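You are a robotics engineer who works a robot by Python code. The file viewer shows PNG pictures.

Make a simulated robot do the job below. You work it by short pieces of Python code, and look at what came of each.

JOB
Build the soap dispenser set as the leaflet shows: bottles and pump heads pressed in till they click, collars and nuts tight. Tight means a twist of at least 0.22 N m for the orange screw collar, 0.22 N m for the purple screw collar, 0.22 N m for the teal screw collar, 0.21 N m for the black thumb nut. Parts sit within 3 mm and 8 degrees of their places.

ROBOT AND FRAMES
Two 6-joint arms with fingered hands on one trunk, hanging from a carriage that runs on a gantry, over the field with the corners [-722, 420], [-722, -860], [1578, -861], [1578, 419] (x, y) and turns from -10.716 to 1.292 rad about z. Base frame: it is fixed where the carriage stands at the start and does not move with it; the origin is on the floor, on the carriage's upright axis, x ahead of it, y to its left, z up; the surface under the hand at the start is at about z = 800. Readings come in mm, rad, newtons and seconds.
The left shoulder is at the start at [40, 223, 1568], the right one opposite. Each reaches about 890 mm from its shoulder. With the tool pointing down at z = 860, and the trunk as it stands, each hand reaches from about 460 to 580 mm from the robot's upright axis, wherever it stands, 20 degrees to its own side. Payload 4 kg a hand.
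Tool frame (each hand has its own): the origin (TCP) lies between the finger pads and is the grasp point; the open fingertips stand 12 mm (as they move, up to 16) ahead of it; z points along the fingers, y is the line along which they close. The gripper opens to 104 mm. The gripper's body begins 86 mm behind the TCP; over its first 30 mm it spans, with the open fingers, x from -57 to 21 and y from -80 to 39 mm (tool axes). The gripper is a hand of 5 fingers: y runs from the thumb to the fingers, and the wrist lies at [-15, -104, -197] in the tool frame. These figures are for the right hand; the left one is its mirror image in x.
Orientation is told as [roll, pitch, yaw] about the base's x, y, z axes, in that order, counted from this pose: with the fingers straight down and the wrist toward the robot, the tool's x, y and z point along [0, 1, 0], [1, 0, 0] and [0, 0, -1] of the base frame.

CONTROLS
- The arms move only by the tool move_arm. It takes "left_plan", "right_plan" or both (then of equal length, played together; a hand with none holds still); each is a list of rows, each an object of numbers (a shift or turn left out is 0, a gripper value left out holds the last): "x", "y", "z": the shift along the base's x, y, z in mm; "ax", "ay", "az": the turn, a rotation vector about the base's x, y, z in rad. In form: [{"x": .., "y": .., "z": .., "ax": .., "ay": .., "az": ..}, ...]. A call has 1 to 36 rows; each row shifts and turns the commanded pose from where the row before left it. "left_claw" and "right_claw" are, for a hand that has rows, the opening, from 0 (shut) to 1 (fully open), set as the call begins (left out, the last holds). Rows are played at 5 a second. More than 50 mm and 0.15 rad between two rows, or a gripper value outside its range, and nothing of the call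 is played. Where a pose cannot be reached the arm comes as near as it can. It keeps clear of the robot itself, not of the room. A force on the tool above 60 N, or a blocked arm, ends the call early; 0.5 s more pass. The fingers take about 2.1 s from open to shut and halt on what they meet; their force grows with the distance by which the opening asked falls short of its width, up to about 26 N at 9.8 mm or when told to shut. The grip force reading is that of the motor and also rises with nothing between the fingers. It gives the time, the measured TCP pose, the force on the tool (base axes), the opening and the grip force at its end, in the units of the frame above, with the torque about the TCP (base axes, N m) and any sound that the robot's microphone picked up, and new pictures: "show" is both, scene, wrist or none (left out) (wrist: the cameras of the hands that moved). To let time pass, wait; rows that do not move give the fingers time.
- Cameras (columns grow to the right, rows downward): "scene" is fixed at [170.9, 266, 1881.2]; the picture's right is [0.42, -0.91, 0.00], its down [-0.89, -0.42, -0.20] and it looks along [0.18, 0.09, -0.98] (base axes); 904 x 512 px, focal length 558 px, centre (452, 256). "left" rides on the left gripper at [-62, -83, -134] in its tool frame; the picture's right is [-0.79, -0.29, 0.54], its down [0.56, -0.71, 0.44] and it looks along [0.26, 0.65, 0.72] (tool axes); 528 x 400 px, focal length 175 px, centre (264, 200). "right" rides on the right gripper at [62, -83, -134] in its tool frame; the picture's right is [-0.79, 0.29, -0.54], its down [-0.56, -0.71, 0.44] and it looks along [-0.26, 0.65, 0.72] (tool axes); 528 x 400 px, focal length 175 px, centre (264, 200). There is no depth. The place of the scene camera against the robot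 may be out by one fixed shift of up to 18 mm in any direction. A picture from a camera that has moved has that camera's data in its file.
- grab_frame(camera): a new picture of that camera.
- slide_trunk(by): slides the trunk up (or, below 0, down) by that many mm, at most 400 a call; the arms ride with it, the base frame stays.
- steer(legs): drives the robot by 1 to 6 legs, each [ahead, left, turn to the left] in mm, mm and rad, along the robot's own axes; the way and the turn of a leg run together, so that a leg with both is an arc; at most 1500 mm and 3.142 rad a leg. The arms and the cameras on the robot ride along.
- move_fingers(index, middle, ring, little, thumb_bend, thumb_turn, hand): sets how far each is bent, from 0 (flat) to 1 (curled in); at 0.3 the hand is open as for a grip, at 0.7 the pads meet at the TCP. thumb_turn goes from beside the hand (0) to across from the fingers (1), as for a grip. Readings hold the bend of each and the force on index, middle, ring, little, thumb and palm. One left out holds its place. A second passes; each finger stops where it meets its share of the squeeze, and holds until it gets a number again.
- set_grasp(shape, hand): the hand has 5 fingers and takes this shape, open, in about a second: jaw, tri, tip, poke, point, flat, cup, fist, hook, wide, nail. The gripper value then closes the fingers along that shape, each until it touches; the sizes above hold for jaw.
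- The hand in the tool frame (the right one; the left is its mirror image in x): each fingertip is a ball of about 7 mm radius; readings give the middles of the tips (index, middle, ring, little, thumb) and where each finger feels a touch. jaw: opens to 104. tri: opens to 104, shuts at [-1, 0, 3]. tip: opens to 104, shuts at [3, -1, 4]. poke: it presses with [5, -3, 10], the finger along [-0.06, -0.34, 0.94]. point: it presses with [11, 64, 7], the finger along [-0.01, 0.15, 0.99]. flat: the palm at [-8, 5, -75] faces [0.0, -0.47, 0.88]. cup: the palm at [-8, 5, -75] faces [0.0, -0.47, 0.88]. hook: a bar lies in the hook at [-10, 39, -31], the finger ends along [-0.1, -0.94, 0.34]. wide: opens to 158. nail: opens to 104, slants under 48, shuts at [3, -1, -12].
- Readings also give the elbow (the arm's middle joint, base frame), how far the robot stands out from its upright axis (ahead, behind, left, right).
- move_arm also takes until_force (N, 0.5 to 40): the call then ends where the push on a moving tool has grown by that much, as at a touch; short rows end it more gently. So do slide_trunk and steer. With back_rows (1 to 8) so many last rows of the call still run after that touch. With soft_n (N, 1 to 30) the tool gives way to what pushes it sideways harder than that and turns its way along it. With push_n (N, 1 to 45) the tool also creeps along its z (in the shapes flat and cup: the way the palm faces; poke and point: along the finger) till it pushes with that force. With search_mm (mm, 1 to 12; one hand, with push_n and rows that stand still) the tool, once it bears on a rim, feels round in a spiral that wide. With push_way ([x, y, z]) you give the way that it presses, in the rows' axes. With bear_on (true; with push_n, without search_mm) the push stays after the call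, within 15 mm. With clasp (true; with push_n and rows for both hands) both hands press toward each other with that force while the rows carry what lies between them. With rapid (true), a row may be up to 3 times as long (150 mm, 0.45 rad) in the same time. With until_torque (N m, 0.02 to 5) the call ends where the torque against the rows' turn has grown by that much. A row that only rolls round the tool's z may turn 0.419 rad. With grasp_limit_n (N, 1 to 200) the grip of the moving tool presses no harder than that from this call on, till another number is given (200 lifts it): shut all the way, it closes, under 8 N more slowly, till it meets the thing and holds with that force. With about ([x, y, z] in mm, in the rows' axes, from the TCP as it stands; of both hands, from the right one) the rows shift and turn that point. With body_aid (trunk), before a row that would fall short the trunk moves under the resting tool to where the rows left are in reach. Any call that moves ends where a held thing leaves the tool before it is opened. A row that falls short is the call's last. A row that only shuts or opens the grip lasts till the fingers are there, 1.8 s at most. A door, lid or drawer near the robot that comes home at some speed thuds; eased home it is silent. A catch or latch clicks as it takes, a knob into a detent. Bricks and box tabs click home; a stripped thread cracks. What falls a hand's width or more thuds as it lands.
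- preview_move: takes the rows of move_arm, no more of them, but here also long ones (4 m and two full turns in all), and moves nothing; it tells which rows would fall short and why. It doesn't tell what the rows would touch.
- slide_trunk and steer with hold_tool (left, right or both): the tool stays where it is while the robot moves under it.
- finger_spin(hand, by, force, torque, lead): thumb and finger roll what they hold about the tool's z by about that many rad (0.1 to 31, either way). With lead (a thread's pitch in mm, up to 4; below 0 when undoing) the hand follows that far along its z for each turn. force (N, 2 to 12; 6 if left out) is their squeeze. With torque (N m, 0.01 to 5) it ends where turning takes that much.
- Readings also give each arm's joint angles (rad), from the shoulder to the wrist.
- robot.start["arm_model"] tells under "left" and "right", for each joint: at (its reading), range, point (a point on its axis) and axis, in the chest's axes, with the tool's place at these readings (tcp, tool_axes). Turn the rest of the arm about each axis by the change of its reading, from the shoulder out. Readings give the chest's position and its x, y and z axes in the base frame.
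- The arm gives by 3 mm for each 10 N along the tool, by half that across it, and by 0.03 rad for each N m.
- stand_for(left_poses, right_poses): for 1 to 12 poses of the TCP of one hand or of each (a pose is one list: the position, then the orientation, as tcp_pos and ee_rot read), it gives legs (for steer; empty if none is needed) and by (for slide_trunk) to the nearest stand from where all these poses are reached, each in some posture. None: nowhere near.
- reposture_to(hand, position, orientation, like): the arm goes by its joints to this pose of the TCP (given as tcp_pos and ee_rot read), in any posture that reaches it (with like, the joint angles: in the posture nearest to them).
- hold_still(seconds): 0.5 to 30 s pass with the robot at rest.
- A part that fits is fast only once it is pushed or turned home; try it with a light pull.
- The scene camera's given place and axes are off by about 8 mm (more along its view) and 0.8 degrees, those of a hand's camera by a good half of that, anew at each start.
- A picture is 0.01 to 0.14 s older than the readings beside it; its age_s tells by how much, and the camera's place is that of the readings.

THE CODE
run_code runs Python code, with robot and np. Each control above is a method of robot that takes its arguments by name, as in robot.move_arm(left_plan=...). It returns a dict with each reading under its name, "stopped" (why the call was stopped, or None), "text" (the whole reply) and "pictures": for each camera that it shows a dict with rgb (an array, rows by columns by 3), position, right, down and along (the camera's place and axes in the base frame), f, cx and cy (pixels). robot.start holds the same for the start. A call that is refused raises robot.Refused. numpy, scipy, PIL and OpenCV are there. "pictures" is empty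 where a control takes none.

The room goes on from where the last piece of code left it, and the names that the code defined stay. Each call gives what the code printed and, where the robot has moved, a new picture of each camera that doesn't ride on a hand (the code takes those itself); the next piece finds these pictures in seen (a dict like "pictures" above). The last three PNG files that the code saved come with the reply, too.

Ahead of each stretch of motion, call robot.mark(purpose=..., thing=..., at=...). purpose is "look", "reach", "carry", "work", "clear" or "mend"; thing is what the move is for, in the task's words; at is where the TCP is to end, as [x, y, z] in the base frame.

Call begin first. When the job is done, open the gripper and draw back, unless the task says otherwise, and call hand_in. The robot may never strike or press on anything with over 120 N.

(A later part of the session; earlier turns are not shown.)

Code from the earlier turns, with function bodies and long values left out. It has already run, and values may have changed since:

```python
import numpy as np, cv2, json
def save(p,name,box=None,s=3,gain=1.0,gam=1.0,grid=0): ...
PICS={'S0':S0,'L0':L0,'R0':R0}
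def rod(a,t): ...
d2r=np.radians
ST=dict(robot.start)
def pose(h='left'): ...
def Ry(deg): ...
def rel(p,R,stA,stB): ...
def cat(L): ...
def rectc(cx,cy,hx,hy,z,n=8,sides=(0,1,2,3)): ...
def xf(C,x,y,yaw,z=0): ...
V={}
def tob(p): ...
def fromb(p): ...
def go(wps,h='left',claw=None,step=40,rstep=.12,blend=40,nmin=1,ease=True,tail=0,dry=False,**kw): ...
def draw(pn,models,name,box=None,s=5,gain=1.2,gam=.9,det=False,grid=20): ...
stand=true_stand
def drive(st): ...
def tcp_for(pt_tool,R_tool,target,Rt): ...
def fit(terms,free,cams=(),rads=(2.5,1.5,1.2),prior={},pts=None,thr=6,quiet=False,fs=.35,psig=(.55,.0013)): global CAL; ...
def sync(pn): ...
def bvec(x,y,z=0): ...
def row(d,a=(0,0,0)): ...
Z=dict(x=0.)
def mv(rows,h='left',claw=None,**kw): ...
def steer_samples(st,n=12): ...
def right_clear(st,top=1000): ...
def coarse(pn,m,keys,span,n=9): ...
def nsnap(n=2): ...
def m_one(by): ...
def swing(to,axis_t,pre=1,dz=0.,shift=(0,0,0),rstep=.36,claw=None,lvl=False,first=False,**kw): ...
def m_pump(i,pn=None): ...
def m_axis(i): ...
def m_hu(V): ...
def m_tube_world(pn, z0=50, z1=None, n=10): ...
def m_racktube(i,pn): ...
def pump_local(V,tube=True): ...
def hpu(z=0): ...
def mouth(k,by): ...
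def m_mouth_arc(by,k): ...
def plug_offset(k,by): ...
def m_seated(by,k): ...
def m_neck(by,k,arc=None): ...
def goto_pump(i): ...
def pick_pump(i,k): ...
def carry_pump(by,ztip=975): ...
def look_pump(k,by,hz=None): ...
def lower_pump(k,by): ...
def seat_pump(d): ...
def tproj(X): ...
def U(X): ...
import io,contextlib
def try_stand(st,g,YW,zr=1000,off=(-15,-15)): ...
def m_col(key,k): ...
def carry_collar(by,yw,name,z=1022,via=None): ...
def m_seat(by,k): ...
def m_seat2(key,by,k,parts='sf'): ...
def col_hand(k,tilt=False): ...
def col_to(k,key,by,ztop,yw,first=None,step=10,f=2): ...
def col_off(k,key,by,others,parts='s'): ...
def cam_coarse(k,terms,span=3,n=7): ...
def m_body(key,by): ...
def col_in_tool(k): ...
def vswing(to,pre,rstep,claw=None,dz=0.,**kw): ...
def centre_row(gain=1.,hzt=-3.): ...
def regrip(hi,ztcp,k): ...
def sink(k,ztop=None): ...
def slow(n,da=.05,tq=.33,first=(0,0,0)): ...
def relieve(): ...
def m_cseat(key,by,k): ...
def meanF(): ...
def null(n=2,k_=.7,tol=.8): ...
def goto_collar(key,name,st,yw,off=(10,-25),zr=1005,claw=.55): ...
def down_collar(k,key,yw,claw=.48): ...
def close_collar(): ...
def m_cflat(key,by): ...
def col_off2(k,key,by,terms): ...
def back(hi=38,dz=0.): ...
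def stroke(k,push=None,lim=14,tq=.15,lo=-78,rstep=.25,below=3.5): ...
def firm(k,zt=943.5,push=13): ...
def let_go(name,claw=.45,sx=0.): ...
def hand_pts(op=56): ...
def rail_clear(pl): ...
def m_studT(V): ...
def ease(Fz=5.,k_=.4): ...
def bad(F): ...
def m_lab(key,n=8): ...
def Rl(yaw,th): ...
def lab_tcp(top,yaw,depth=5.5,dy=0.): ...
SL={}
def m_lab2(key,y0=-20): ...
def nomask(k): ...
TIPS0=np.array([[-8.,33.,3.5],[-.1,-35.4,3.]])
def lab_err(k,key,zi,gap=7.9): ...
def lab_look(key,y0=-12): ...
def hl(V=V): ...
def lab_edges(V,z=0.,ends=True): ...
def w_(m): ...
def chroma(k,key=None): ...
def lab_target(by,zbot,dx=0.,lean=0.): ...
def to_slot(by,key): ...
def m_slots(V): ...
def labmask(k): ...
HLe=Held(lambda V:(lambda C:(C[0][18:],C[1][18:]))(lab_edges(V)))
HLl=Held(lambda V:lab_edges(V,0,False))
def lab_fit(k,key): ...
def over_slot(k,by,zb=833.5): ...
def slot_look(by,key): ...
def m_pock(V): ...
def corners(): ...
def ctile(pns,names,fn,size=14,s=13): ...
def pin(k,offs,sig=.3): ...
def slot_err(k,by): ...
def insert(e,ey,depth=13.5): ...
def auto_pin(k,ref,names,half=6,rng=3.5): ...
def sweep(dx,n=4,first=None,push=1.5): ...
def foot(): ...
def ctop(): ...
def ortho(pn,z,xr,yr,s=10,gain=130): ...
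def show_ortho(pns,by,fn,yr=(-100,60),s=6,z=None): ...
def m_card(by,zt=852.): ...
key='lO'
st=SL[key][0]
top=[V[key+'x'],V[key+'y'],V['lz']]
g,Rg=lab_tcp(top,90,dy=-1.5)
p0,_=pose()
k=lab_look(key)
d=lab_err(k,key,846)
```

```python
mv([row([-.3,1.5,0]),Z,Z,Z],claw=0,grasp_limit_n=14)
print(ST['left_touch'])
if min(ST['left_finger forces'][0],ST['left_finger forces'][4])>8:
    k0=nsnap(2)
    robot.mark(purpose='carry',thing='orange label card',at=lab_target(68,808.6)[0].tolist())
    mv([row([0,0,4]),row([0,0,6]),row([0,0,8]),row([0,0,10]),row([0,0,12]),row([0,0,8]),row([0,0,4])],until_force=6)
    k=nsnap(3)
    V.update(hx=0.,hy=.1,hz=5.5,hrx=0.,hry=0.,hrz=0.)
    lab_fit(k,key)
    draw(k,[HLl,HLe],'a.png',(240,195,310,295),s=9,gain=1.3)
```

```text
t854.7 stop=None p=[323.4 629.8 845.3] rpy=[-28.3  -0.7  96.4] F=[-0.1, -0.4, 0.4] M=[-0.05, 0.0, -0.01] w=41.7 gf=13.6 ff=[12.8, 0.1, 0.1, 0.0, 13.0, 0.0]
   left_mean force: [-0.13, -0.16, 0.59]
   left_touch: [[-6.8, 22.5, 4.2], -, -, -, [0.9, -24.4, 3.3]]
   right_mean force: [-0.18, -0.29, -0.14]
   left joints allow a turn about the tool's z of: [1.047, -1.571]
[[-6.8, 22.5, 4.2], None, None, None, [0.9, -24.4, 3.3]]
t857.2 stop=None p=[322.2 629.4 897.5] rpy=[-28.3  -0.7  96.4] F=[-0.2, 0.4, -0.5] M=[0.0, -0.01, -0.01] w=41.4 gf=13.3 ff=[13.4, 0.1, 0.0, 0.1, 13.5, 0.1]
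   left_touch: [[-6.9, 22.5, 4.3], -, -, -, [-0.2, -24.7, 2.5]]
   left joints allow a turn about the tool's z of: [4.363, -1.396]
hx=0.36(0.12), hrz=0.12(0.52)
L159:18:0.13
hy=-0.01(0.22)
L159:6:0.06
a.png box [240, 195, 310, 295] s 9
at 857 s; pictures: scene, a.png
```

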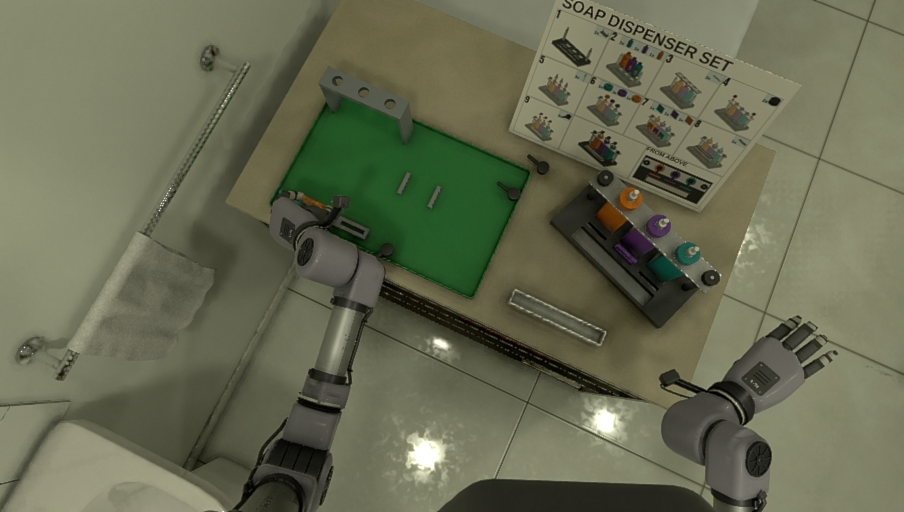

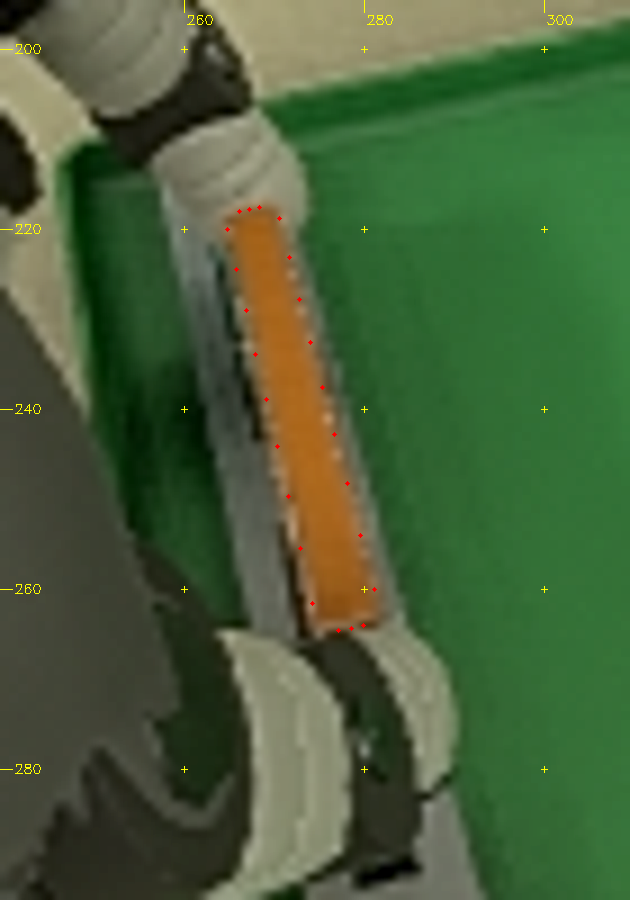

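```python
by=68.
st=to_slot(by,key);print(np.round(st,3))
drive(st)
k=nsnap(3);labmask(k)
with contextlib.redirect_stdout(io.StringIO()): pass
draw(k,[m_slots,m_card(0)],'a.png',(250,170,400,400),s=4,gain=1.8,gam=.7)
```

```text
[[-414.0, 462.0], [-379.0, 431.0], [-345.0, 400.0], [-312.0, 367.0], [-280.0, 333.0], [-250.0, 298.0], [-220.0, 262.0], [-192.0, 225.0], [-165.0, 187.0], [-139.0, 148.0], [-115.0, 109.0], [-92.0, 68.0]]
right hand: to assembly 106, to leaflet 311, end [ 255. -634.  996.] lowest 960.0
[ -89.41 -147.1    -0.2  1390.6 ]
t859.7 stop=None p=[477.2 153.1 897.5] rpy=[-28.2  -0.7  75. ] F=[-0.3, 0.4, -0.6] M=[0.02, 0.01, -0.02] w=41.2 gf=14.2 ff=[13.7, 0.0, 0.0, 0.0, 13.7, 0.0]
   left_touch: [[-7.2, 23.3, 3.7], -, -, -, [0.9, -24.4, 3.4]]
   stand [ -88.9 -140.2   -0.2 1389.8] wanted [ -89.41 -147.1    -0.2  1390.6 ]
a.png box [250, 170, 400, 400] s 4
at 860 s; pictures: scene, a.png
```

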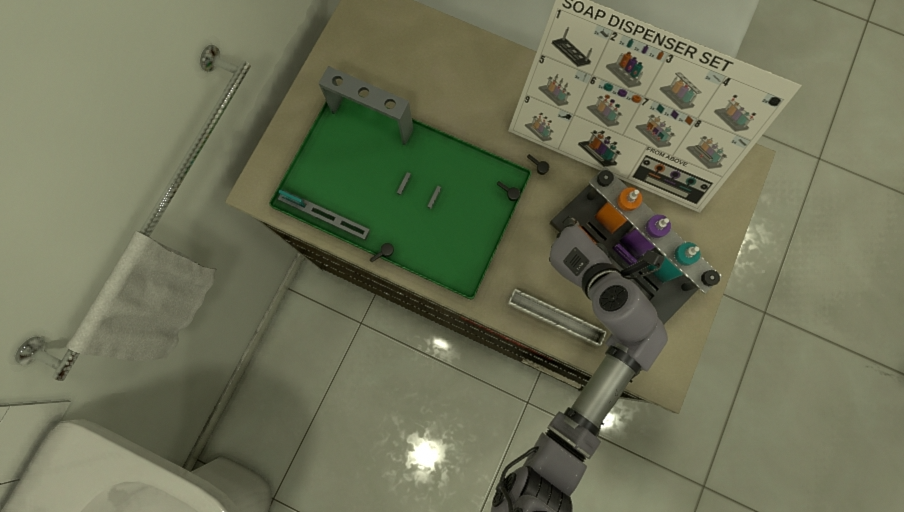

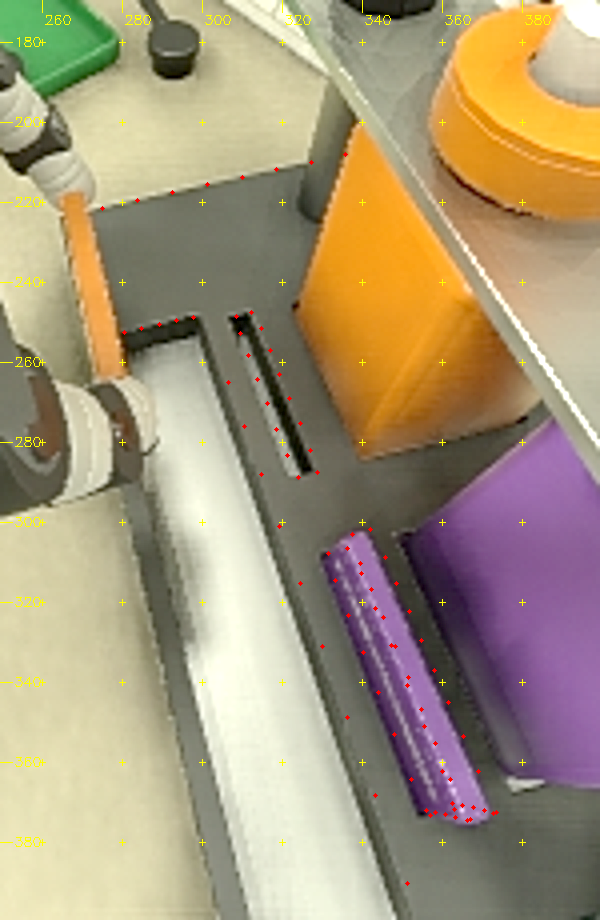

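```python
def m_slots2(bys):
    def f(V):
        z=V['bz'];L=[]
        for b in bys: L+=[rectc(V['sx'],b,V['sh'],V['sl'],z,6,(0,2)),rectc(V['sx'],b,V['sh'],V['sl'],z,2,(1,3))]
        L+=[rectc(V['tx'],0,V['th'],V['tl'],z,16,(0,)),rectc(V['tx'],0,V['th'],V['tl'],z,5,(1,3)),rectc(V['ox'],0,V['oh'],V['ol'],z,8,(3,))]
        return xf(cat(L),V['bx'],V['by'],V['bw'])
    return f
fit([(k,m_slots2([68]))],[],(k,),rads=(2.5,1.3,1.2),thr=4)
slot_err(k,by)
draw(k,[m_slots2([68]),m_card(0)],'a.png',(250,200,400,400),s=5,gain=1.8,gam=.7,det=True)
```

```text
L160 [ 1.09 -0.9   0.19] [-0.02 -0.03 -0.01] sd [0.23 0.24 0.46]
L160:37:0.07
top [-47.57   7.12 902.28] bottom [-47.54   7.25 858.98] yaw -0.2 tilt [0.05 0.17]
a.png box [250, 200, 400, 400] s 5
at 860 s; pictures: a.png
```

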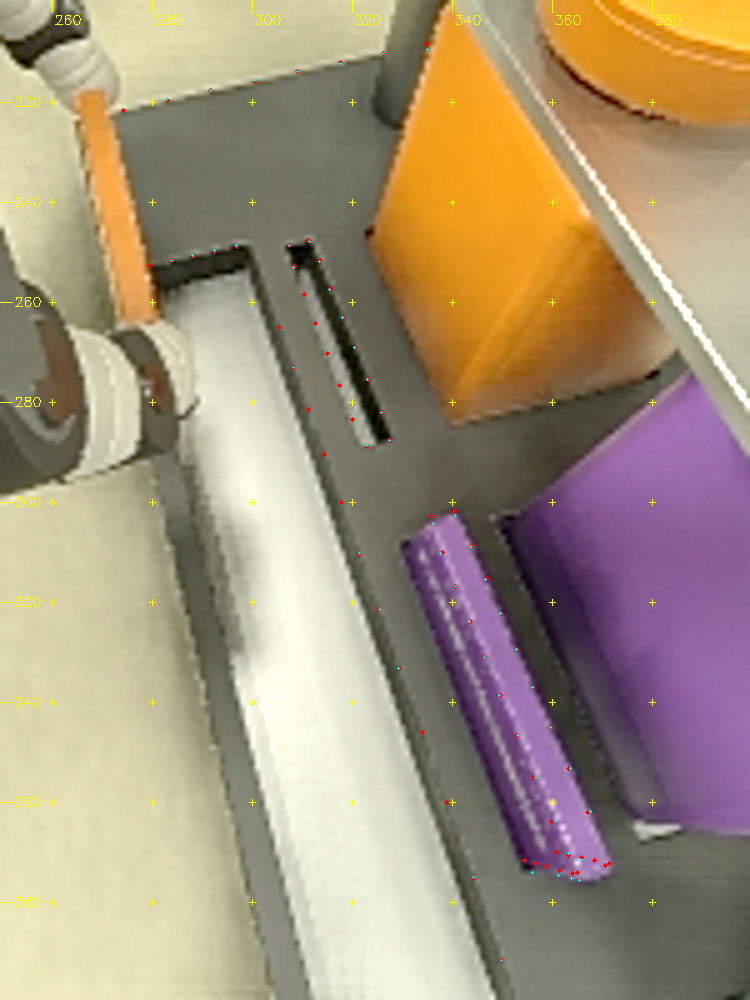

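```python
def lab_target2(by,zbot,dx=0.,roll=0.):
    b,Rr=hl();bb=b+Rr@[0,0,V['lH']]
    return tcp_for(bb,Rr,fromb([V['sx']+dx,by,zbot]),rod(bvec(1,0),d2r(roll))@Ry(90+V['bw']))
KO=k
sync(k);pa,Ra=lab_target2(by,842,.2,2.5);pb,Rb_=lab_target2(by,831,.4,2.5)
go([(pa,Ra),(pb,None)],step=16,blend=6,tail=1)
k=nsnap(3);labmask(k)
def m_edges(V):
    z=V['bz']
    return xf(cat([rectc(V['tx'],0,V['th'],V['tl'],z,16,(0,)),rectc(V['tx'],0,V['th'],V['tl'],z,5,(1,3)),rectc(V['ox'],0,V['oh'],V['ol'],z,10,(3,))]),V['bx'],V['by'],V['bw'])
auto_pin(k,KO,['pkOf','pkOn','pkPf','trBf'],half=4)
slot_err(k,by)
show_ortho([KO,k],by,'a.png',yr=(-100,80),s=7)
draw(k,[m_edges,m_card(0),HLl],'b.png',(230,170,380,400),s=5,gain=1.8,gam=.7)
```

```text
t861.8 stop=None p=[518.7 129.3 871.5] rpy=[-28.5  -3.   75. ] F=[0.4, -0.1, 0.2] M=[0.03, -0.03, 0.0] w=41.2 gf=13.7 ff=[13.1, 0.1, 0.0, 0.1, 13.2, 0.0]
   left_touch: [[-7.1, 22.9, 3.9], -, -, -, [0.0, -24.7, 3.5]]
   left joints allow a turn about the tool's z of: [1.222, -1.571]
   pkOf [ 0.71 -1.    1.  ]   pkOn [ 0.47 -0.1   0.4 ]   pkPf [ 0.49 -1.1   2.4 ]   trBf [ 0.78 -0.5   0.7 ]
L161 [ 0.33 -1.13  0.17] [-0.  0. -0.] sd [0.41 0.68 1.21]

[ 0.24  0.07 -0.2  -0.05]
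top [ -1.24  -0.96 875.09] bottom [ -1.26   0.89 831.83] yaw -0.17 tilt [-0.03  2.45]
b.png box [230, 170, 380, 400] s 5
at 862 s; pictures: scene, a.png, b.png
```

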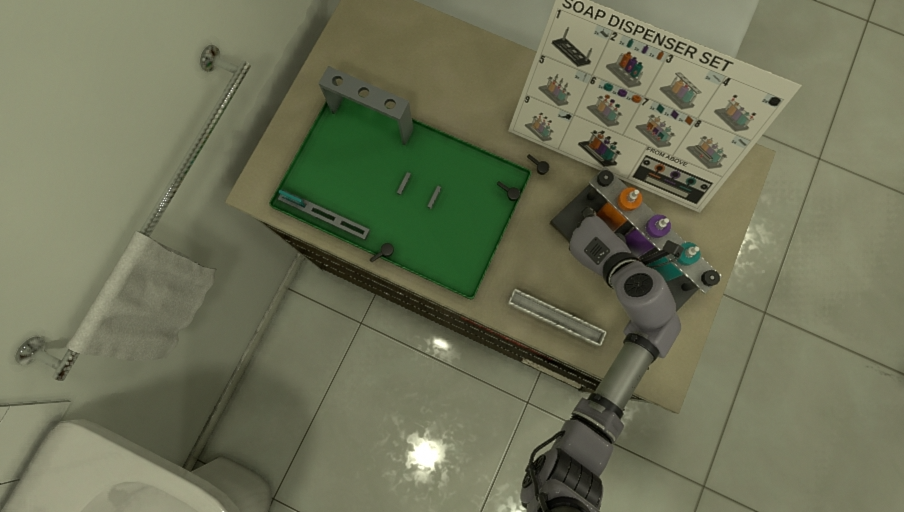

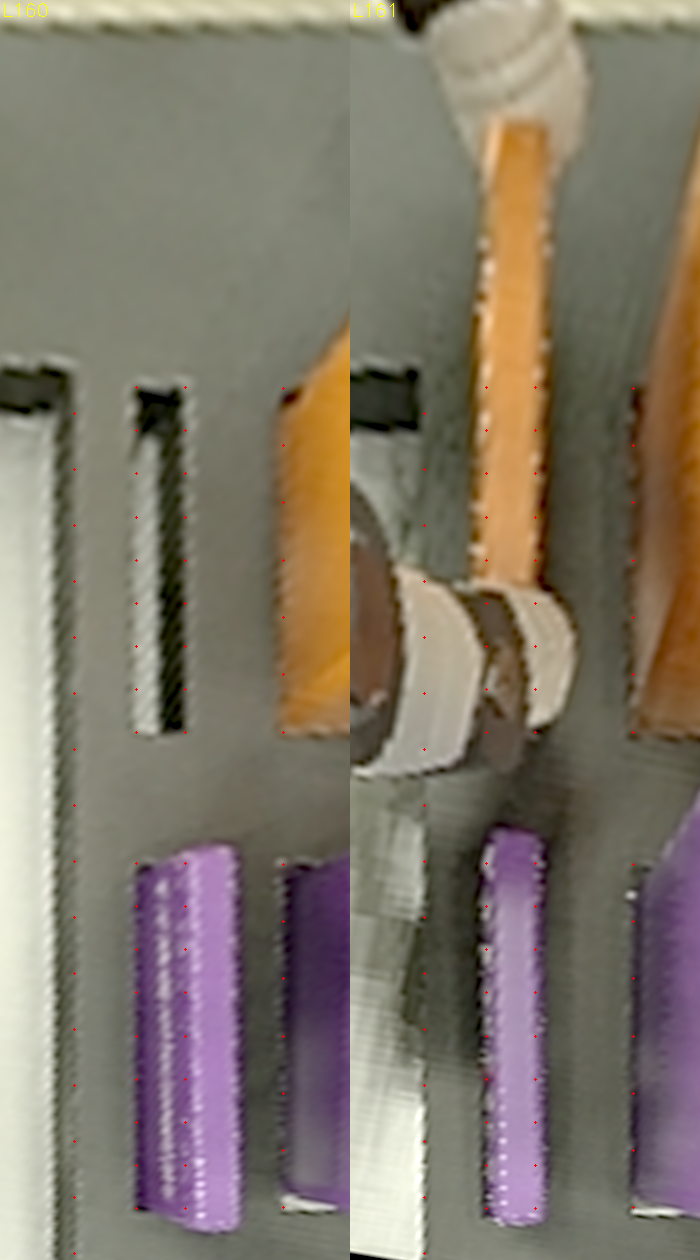

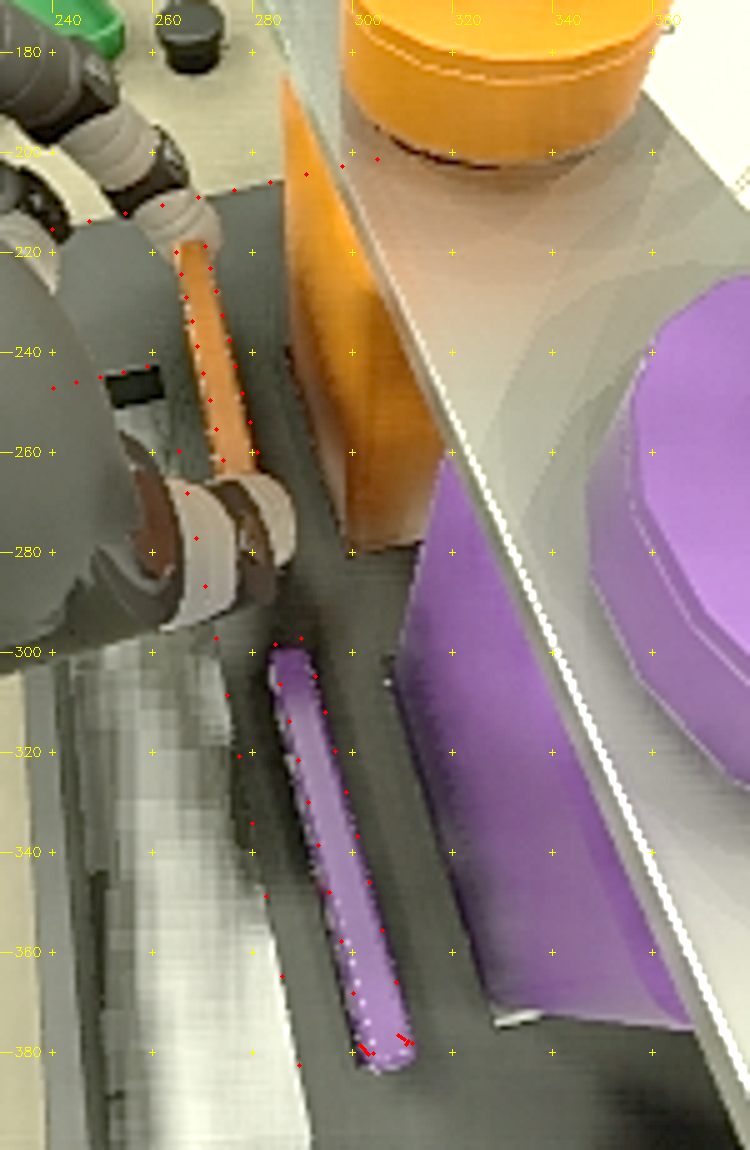

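```python
K1=k
s=bvec(1.3,-1.1)
mv([row([s[0],s[1],-1.5]),row([0,0,-1.5]),Z])
k=nsnap(3);labmask(k)
auto_pin(k,K1,['pkOf','pkOn','pkPf','pkPn','trBf','slPFn','slPBn'],half=4)
slot_err(k,by)
show_ortho([KO,K1,k],by,'a.png',yr=(-100,80),s=7)
```

```text
t862.5 stop=None p=[518.3 126.1 868.4] rpy=[-28.4  -3.   75. ] F=[-0.7, -0.4, 0.8] M=[0.02, 0.03, 0.02] w=41.2 gf=14.3 ff=[13.2, 0.0, 0.0, 0.0, 13.3, 0.0]
   left_touch: [[-7.5, 21.5, 3.4], -, -, -, [0.0, -24.4, 2.8]]
   left joints allow a turn about the tool's z of: [1.047, -1.571]
   pkOf [ 0.89 -1.6   0.3 ]   pkOn [ 0.51 -1.2   1.1 ]   pkPf [ 0.82 -1.3   0.4 ]   pkPn [ 0.86 -1.1   0.5 ]   trBf [ 0.85 -1.1   0.3 ]   slPFn [ 0.83 -1.3   0.7 ]   slPBn [ 0.93 -1.5   0.8 ]
L162 [ 0.93 -1.05  0.54] [ 0.   -0.    0.01] sd [0.15 0.11 0.42]

[ 0.23 -0.06 -0.06 -0.11 -0.39 -0.2  -0.1   0.02  0.06  0.08  0.34  0.21]
top [  0.94  -3.6  872.98] bottom [  0.82  -1.76 829.72] yaw -0.08 tilt [-0.15  2.44]
at 863 s; pictures: scene, a.png
```

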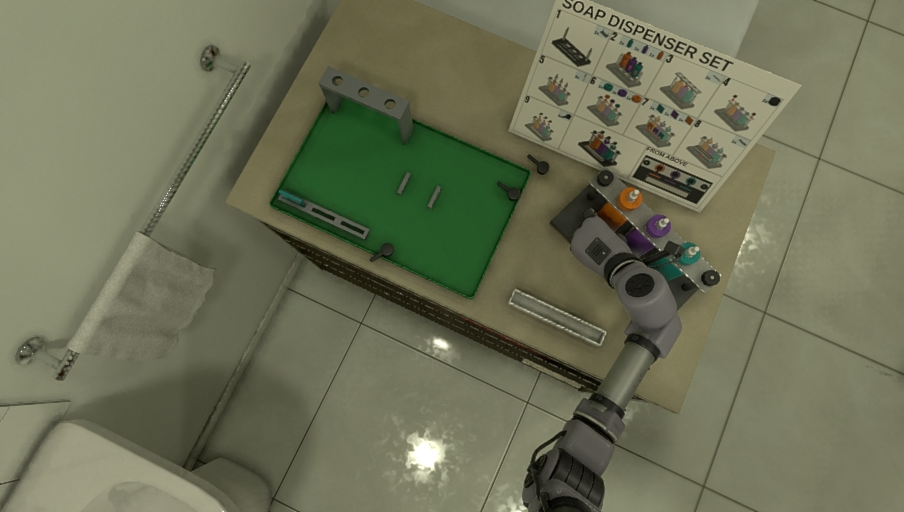

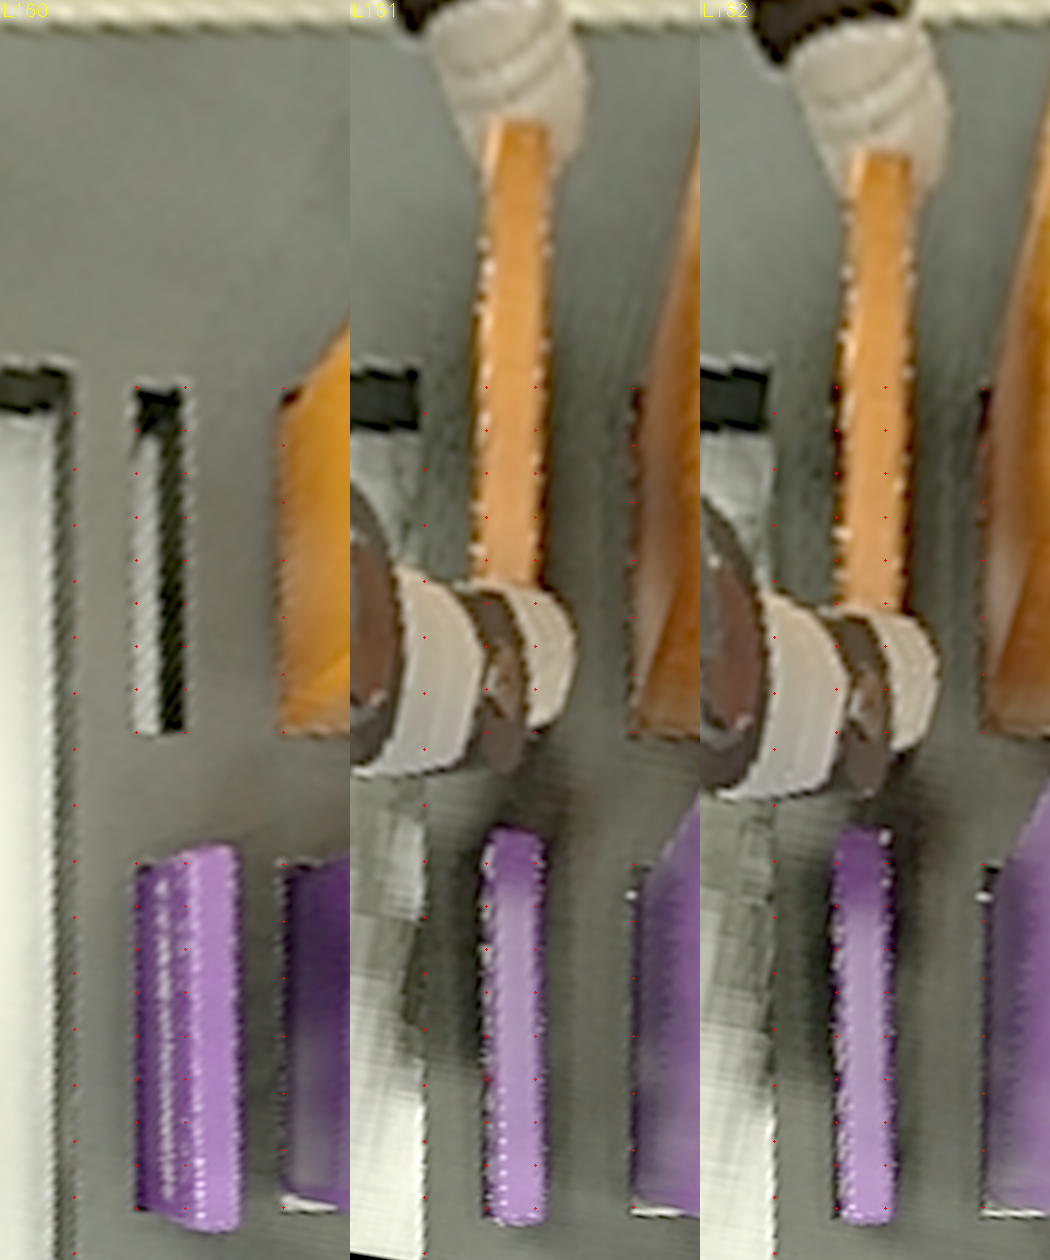

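```python
K2=k
s=bvec(-.3,1.3)
mv([row([s[0],s[1],-.6]),row([0,0,-1.4]),Z])
k=nsnap(3);labmask(k)
auto_pin(k,K2,['pkOf','pkOn','pkPf','pkPn','trBf','slPFn','slPBn'],half=4)
slot_err(k,by)
```

```text
t863.3 stop=None p=[519.8 128.  864.9] rpy=[-28.4  -3.   75. ] F=[-1.1, 1.0, 0.7] M=[0.02, -0.02, -0.03] w=41.3 gf=14.0 ff=[13.2, 0.0, 0.0, 0.1, 13.1, 0.0]
   left_touch: [[-7.0, 22.2, 3.9], -, -, -, [-0.2, -24.7, 3.0]]
   left joints allow a turn about the tool's z of: [1.047, -1.571]
   pkOf [ 0.91 -0.7  -0.  ]   pkOn [ 0.68 -0.7  -1.  ]   pkPf [ 0.88 -0.8  -0.1 ]   pkPn [ 0.83 -0.9   0.4 ]   trBf [ 0.9 -0.5 -0.2]   slPFn [ 0.94 -0.5   0.3 ]   slPBn [ 0.91 -0.5   0.1 ]
L163 [ 0.45 -0.36  1.22] [-0.03  0.    0.  ] sd [0.14 0.1  0.38]

[ 0.11  0.39 -0.25 -0.79  0.09 -0.02  0.34  0.25  0.04  0.26 -0.07  0.15 -0.23 -0.23]
top [  0.81  -1.59 871.02] bottom [  0.74   0.22 827.76] yaw -0.06 tilt [-0.09  2.4 ]
at 863 s; pictures: scene
```

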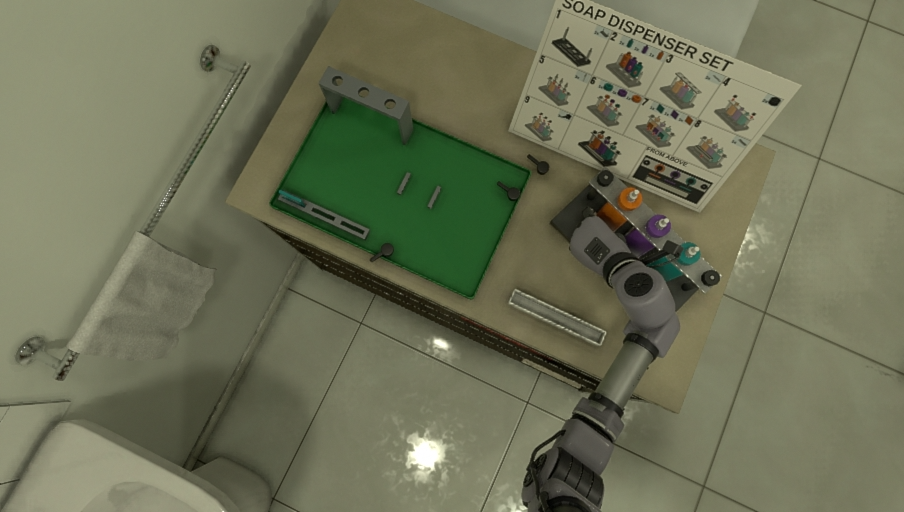

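```python
def ins_rows(s0=(0,0),roll=2.4,tot=11.5,y2=-.3):
    s=bvec(*s0);s2=bvec(0,y2);th=bvec(1,0)*d2r(-roll/3);dz=(tot-4.5)/3
    return [row([s[0],s[1],-1.5]),row([0,0,-1.5]),row([s2[0],s2[1],-1.5])]+[row([0,0,-dz],th)]*3+[Z]
mv(ins_rows((-.2,0)),about=foot().tolist(),until_force=2.5)
K3=k;k=nsnap(3);labmask(k)
auto_pin(k,K3,['pkOf','pkOn','pkPf','pkPn','trBf','slPFn','slPBn'],half=4)
slot_err(k,by)
save(PICS[k],'a.png',(200,170,360,400),s=4,gain=1.6,gam=.75)
```

```text
t865.1 stop=None p=[519.4 128.3 853. ] rpy=[-28.4  -0.6  75.1] F=[-0.3, -1.4, -0.5] M=[-0.04, 0.02, 0.01] w=41.3 gf=13.8 ff=[12.5, 0.0, 0.0, 0.1, 13.9, 0.1]
   left_touch: [[-7.6, 22.0, 3.7], -, -, -, [-0.1, -25.0, 2.8]]
   left joints allow a turn about the tool's z of: [1.047, -1.571]
   pkOf [ 0.9 -0.9  0.2]   pkOn [ 0.73 -0.9   0.9 ]   pkPf [ 0.93 -0.9   0.8 ]   pkPn [ 0.7 -0.6  0.9]   trBf [ 0.9 -0.8  0.2]   slPFn [ 0.87 -0.8   0.1 ]   slPBn [ 0.91 -0.5  -0.3 ]
L164 [ 0.71 -0.62 -0.49] [ 0.03 -0.01 -0.09] sd [0.13 0.09 0.34]

[-0.06 -0.32  0.26  0.4   0.31  0.4   0.29  1.23 -0.18 -0.26  0.03 -0.36 -0.58 -1.11]
top [  0.67  -0.12 857.04] bottom [  0.79  -0.03 813.74] yaw -0.22 tilt [0.16 0.13]
at 865 s; pictures: scene, a.png
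```

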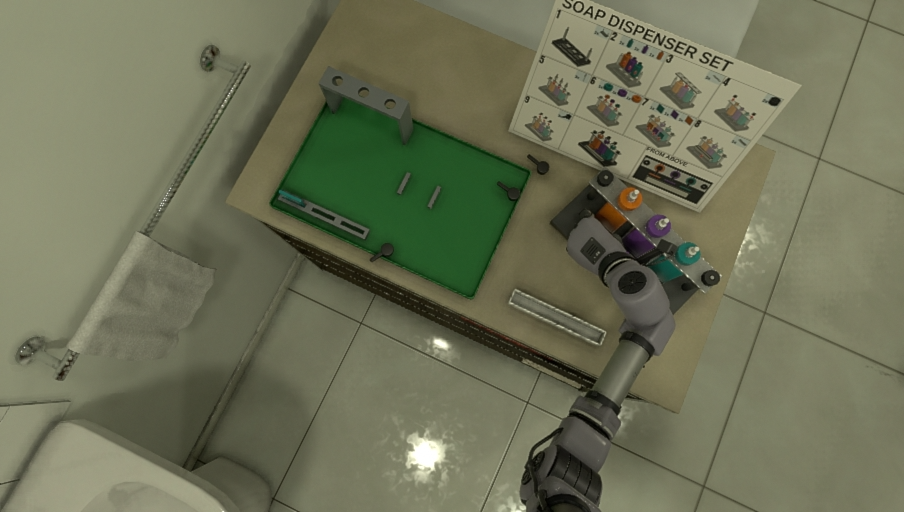

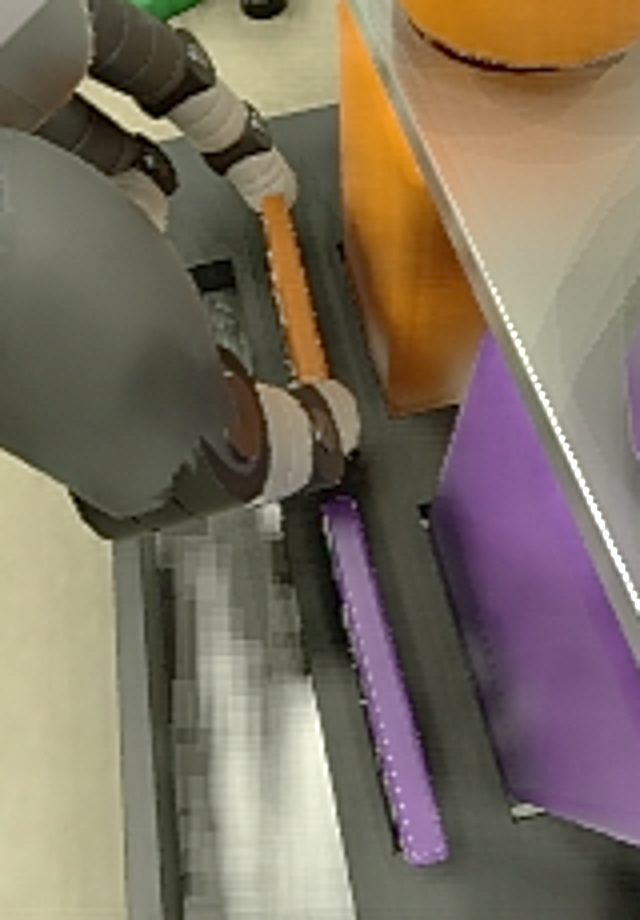

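```python
p0,R0_=pose()
robot.mark(purpose='clear',thing='orange label card',at=(p0+bvec(-45,0)+[0,0,44]).tolist())
mv([Z,Z],claw=.495)
go([(p0+[0,0,16]+bvec(-2,0),None),(p0+bvec(-45,0)+[0,0,44],None)],step=18,blend=8)
k=nsnap(3);nomask(k)
fit([(k,m_edges)],[],(k,),rads=(2.5,1.3),thr=4)
draw(k,[m_edges,m_card(0),m_card(68)],'a.png',(250,200,400,400),s=5,gain=1.8,gam=.7)
key='lT';st=SL[key][0]
p0,R0_=pose();way=[rel(p0,R0_,stand(),s)[0] for s in steer_samples(st)];print([tob(w)[:2].round().tolist() for w in way]);print(way[-1])
right_clear(st,990);print(np.linalg.norm(np.array(st[:2])-[171,266]))
```

```text
t866.8 stop=None p=[520.  129.7 853.1] rpy=[-28.3  -0.8  75.1] F=[-0.2, 0.1, -0.6] M=[0.02, 0.03, 0.0] w=51.4 gf=0.0 ff=[0.0, 0.0, 0.0, 0.0, 0.0, 0.1]
   left_mean force: [-0.15, -0.26, -0.08]
   right_mean force: [-0.01, 0.27, -0.06]
   left joints allow a turn about the tool's z of: [1.047, -1.571]
t868.2 stop=None p=[477.9 144.3 899.2] rpy=[-28.3  -0.8  75.1] F=[-0.8, 0.5, 0.0] M=[-0.02, -0.01, -0.02] w=51.4 gf=0.1 ff=[0.0, 0.1, 0.0, 0.0, 0.0, 0.0]
   left joints allow a turn about the tool's z of: [4.363, -1.396]
L165 [ 0.79 -0.06  0.2 ] [-0.   -0.02  0.  ] sd [0.26 0.3  0.47]
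L165:23:0.10
a.png box [250, 200, 400, 400] s 5
[[-92.0, 68.0], [-115.0, 112.0], [-140.0, 156.0], [-167.0, 199.0], [-195.0, 241.0], [-224.0, 282.0], [-255.0, 322.0], [-287.0, 361.0], [-321.0, 399.0], [-355.0, 436.0], [-391.0, 472.0], [-428.0, 506.0]]
[325.29 675.56 899.2 ]
right hand: to assembly 61, to leaflet 292, end [ 401. -124.  996.] lowest 960.0
276.0652694101142
at 868 s; pictures: scene, a.png
```

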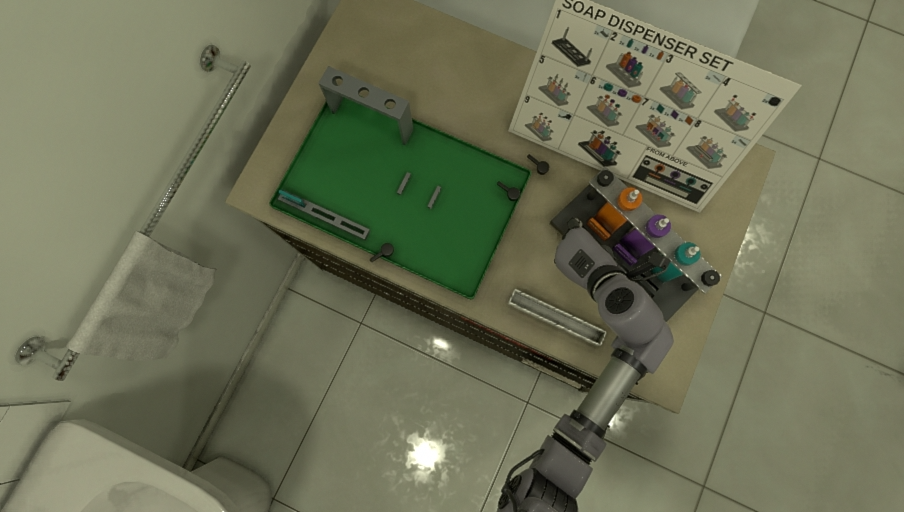

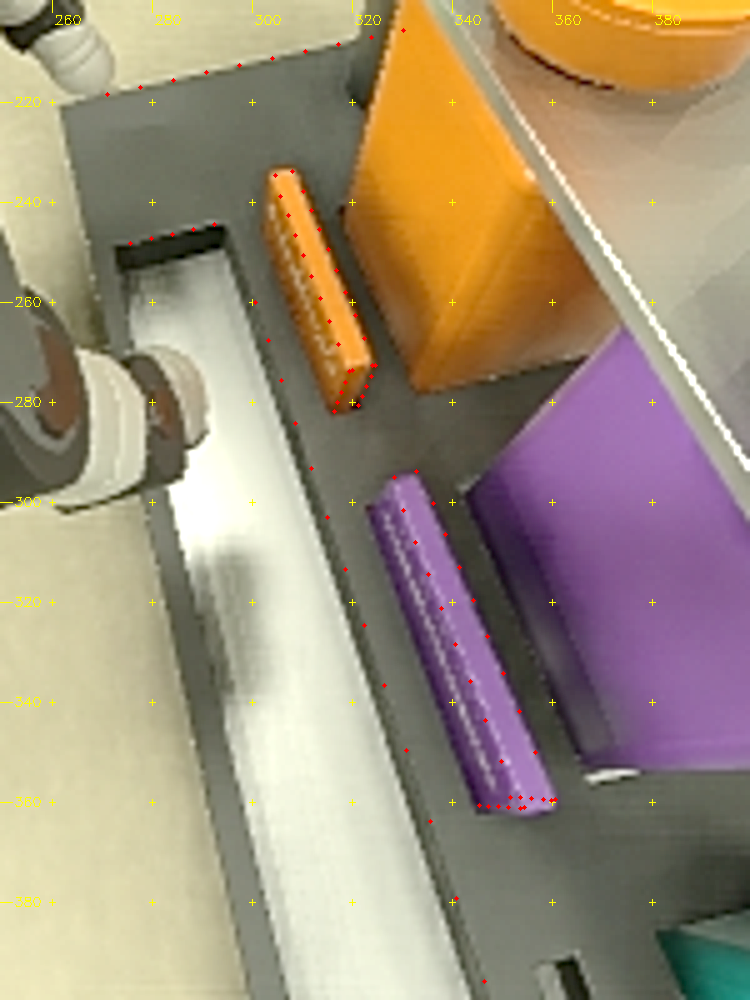

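```python
st=(-101.,192.,d2r(10),stand()[3]);right_clear(st,990)
top=[V[key+'x']-1.2,V[key+'y'],V['lz']];g,Rg=lab_tcp(top,90,dy=-1.5)
robot.mark(purpose='reach',thing='teal label card',at=g.tolist())
drive(st)
k=nsnap(3);nomask(k)
draw(k,[m_lab2('lT',-20)],'a.png',(220,160,320,300),s=6,gain=1.3)
```

```text
right hand: to assembly 71, to leaflet 298, end [ 398. -136.  996.] lowest 960.0
t870.7 stop=None p=[326.1 659.5 898.9] rpy=[-28.4  -0.8  96.1] F=[0.3, 0.7, 0.3] M=[0.03, -0.01, 0.0] w=51.4 gf=0.1 ff=[0.0, 0.0, 0.0, 0.0, 0.0, 0.1]
   stand [-100.2   189.9     0.17 1390.4 ] wanted [-101.    192.      0.17 1390.2 ]
a.png box [220, 160, 320, 300] s 6
at 871 s; pictures: scene, a.png
```

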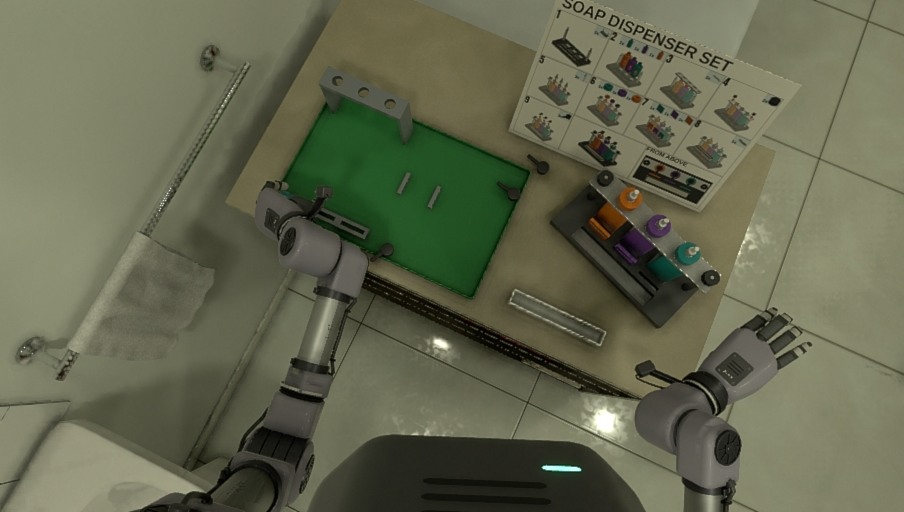

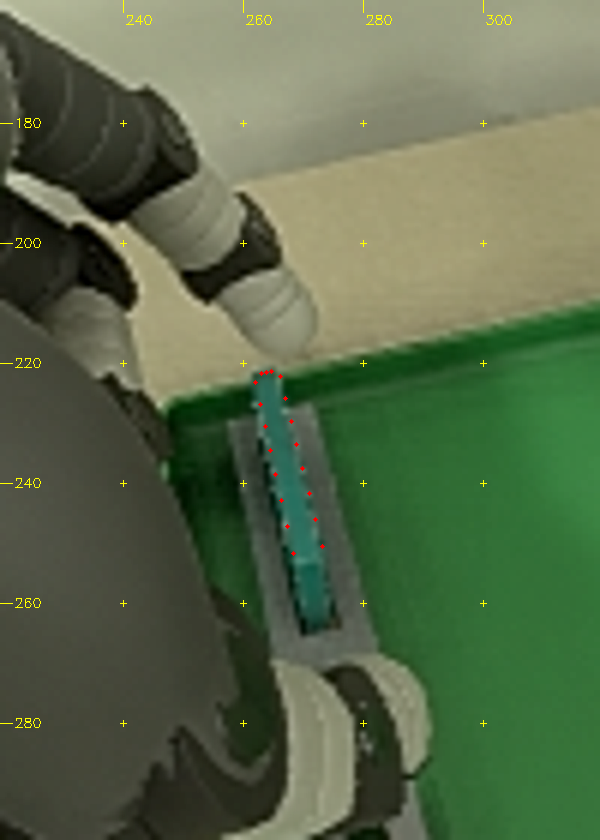

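```python
with contextlib.redirect_stdout(io.StringIO()): coarse(k,m_lab2(key,-20),[key+'x',key+'y'],[2,2],n=9)
fit([(k,m_lab2(key,-20))],[key+'x',key+'y'],rads=(1.3,1.2),thr=5,prior={key+'x':2,key+'y':1.5})
d=lab_err(k,key,858,gap=9.4)
sync(k);p0,_=pose()
go([(p0+[d[0],d[1],d[2]*.55],Rg),(p0+d,None)],step=18,blend=8,tail=1,claw=.56)
k=lab_look(key);d=lab_err(k,key,846,gap=9.4)
draw(k,[m_lab2('lT',-20)],'a.png',(220,170,320,320),s=6,gain=1.3)
```

```text
lTx=327.93(0.22), lTy=694.38(0.46)
L166:18:0.16
index [331.5  693.17 900.54] thumb [331.64 624.44 896.25] d [ -3.64  34.39 -42.54]
t872.7 stop=None p=[322.  693.5 858.4] rpy=[-28.3  -0.8  96.5] F=[0.1, -0.6, 0.5] M=[0.04, 0.0, 0.0] w=56.7 gf=0.2 ff=[0.1, 0.0, 0.0, 0.0, 0.0, 0.1]
   left joints allow a turn about the tool's z of: [1.047, -1.571]
lTx=327.02(0.18), lTy=692.88(1.50)
L167:15:0.32
index [327.03 726.44 859.57] thumb [327.64 657.71 855.34] d [ -0.32  -0.38 -13.57]
a.png box [220, 170, 320, 320] s 6
at 873 s; pictures: scene, a.png
```

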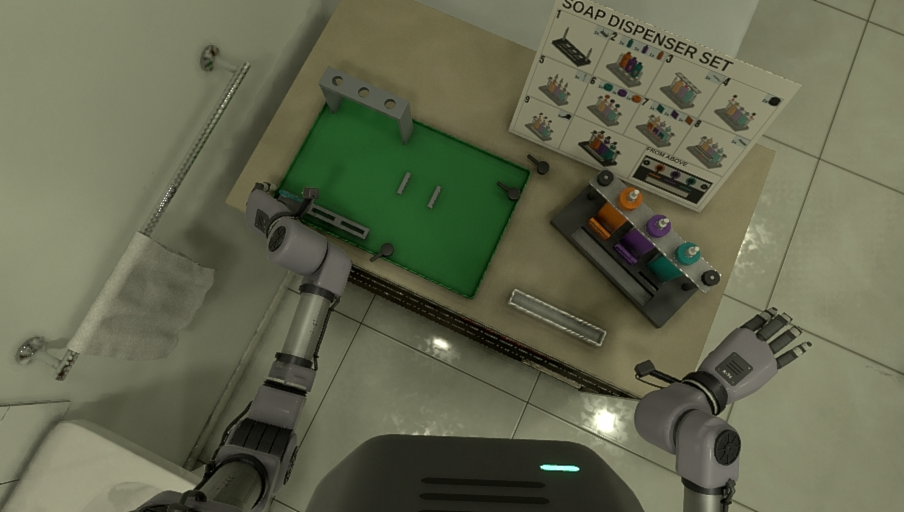

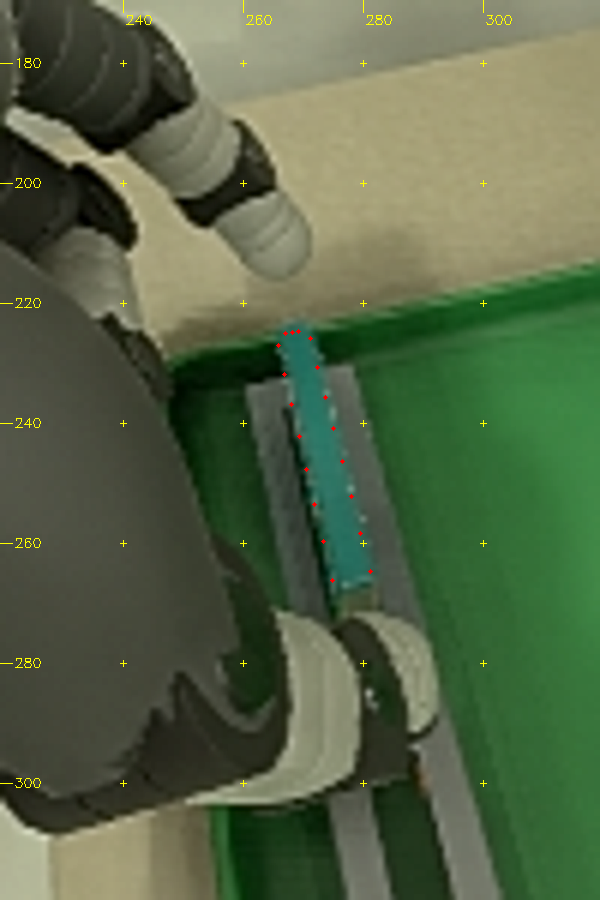

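```python
V['lTy']=694.7;d=lab_err(k,key,846,gap=9.4)
mv([row([d[0],d[1]*.7,-4]),row([0,0,-5]),row([0,0,d[2]+9]),Z],until_force=3)
k=nsnap(2);d=lab_err(k,key,846,gap=9.4)
mv([row([np.clip(d[0],-1,1)*.5,np.clip(d[1],-1.5,1.5)*.7,0]),Z,Z,Z],claw=0,grasp_limit_n=14)
if min(ST['left_finger forces'][0],ST['left_finger forces'][4])>8:
    robot.mark(purpose='carry',thing='teal label card',at=lab_target(-68,808.6)[0].tolist())
    mv([row([0,0,4]),row([0,0,6]),row([0,0,8]),row([0,0,10]),row([0,0,12]),row([0,0,8]),row([0,0,4])],until_force=6)
    k=nsnap(3)
    V.update(hx=0.,hy=.1,hz=5.5,hrx=0.,hry=0.,hrz=0.)
    lab_fit(k,key)
    draw(k,[HLl,HLe],'a.png',(240,195,310,295),s=9,gain=1.3)
```

```text
index [327.03 726.44 859.57] thumb [327.64 657.71 855.34] d [ -0.32   1.45 -13.57]
t873.7 stop=None p=[322.9 694.1 844.3] rpy=[-28.5  -0.8  96.6] F=[-0.2, 0.1, -0.6] M=[-0.01, 0.04, -0.02] w=56.7 gf=0.1 ff=[0.1, 0.1, 0.0, 0.0, 0.0, 0.1]
   left joints allow a turn about the tool's z of: [4.887, -1.571]
index [327.74 726.71 845.35] thumb [328.44 657.98 841.1 ] d [-1.07  1.18  0.65]
t875.4 stop=None p=[322.7 695.1 842.9] rpy=[-28.4  -0.7  96.5] F=[-0.5, -1.0, 1.8] M=[-0.04, 0.02, -0.03] w=41.8 gf=13.9 ff=[13.0, 0.0, 0.0, 0.1, 13.2, 0.0]
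   left_mean force: [0.03, -0.11, 0.45]
   left_touch: [[-7.4, 22.8, 4.4], -, -, -, [-0.1, -24.7, 3.9]]
   right_mean force: [0.15, 0.31, 0.09]
   left joints allow a turn about the tool's z of: [4.887, -1.571]
t878.0 stop=None p=[323.2 695.7 896.4] rpy=[-28.4  -0.7  96.5] F=[0.3, -1.1, -0.5] M=[0.01, -0.01, -0.01] w=41.9 gf=13.6 ff=[13.9, 0.0, 0.0, 0.0, 13.9, 0.1]
   left_touch: [[-5.5, 23.5, 4.3], -, -, -, [-0.8, -24.8, 4.0]]
   left joints allow a turn about the tool's z of: [1.222, -1.571]
hx=0.54(0.15), hrz=-0.11(0.58)
L169:16:0.19
hy=0.31(0.31)
L169:3:0.36
a.png box [240, 195, 310, 295] s 9
at 878 s; pictures: scene, a.png
```

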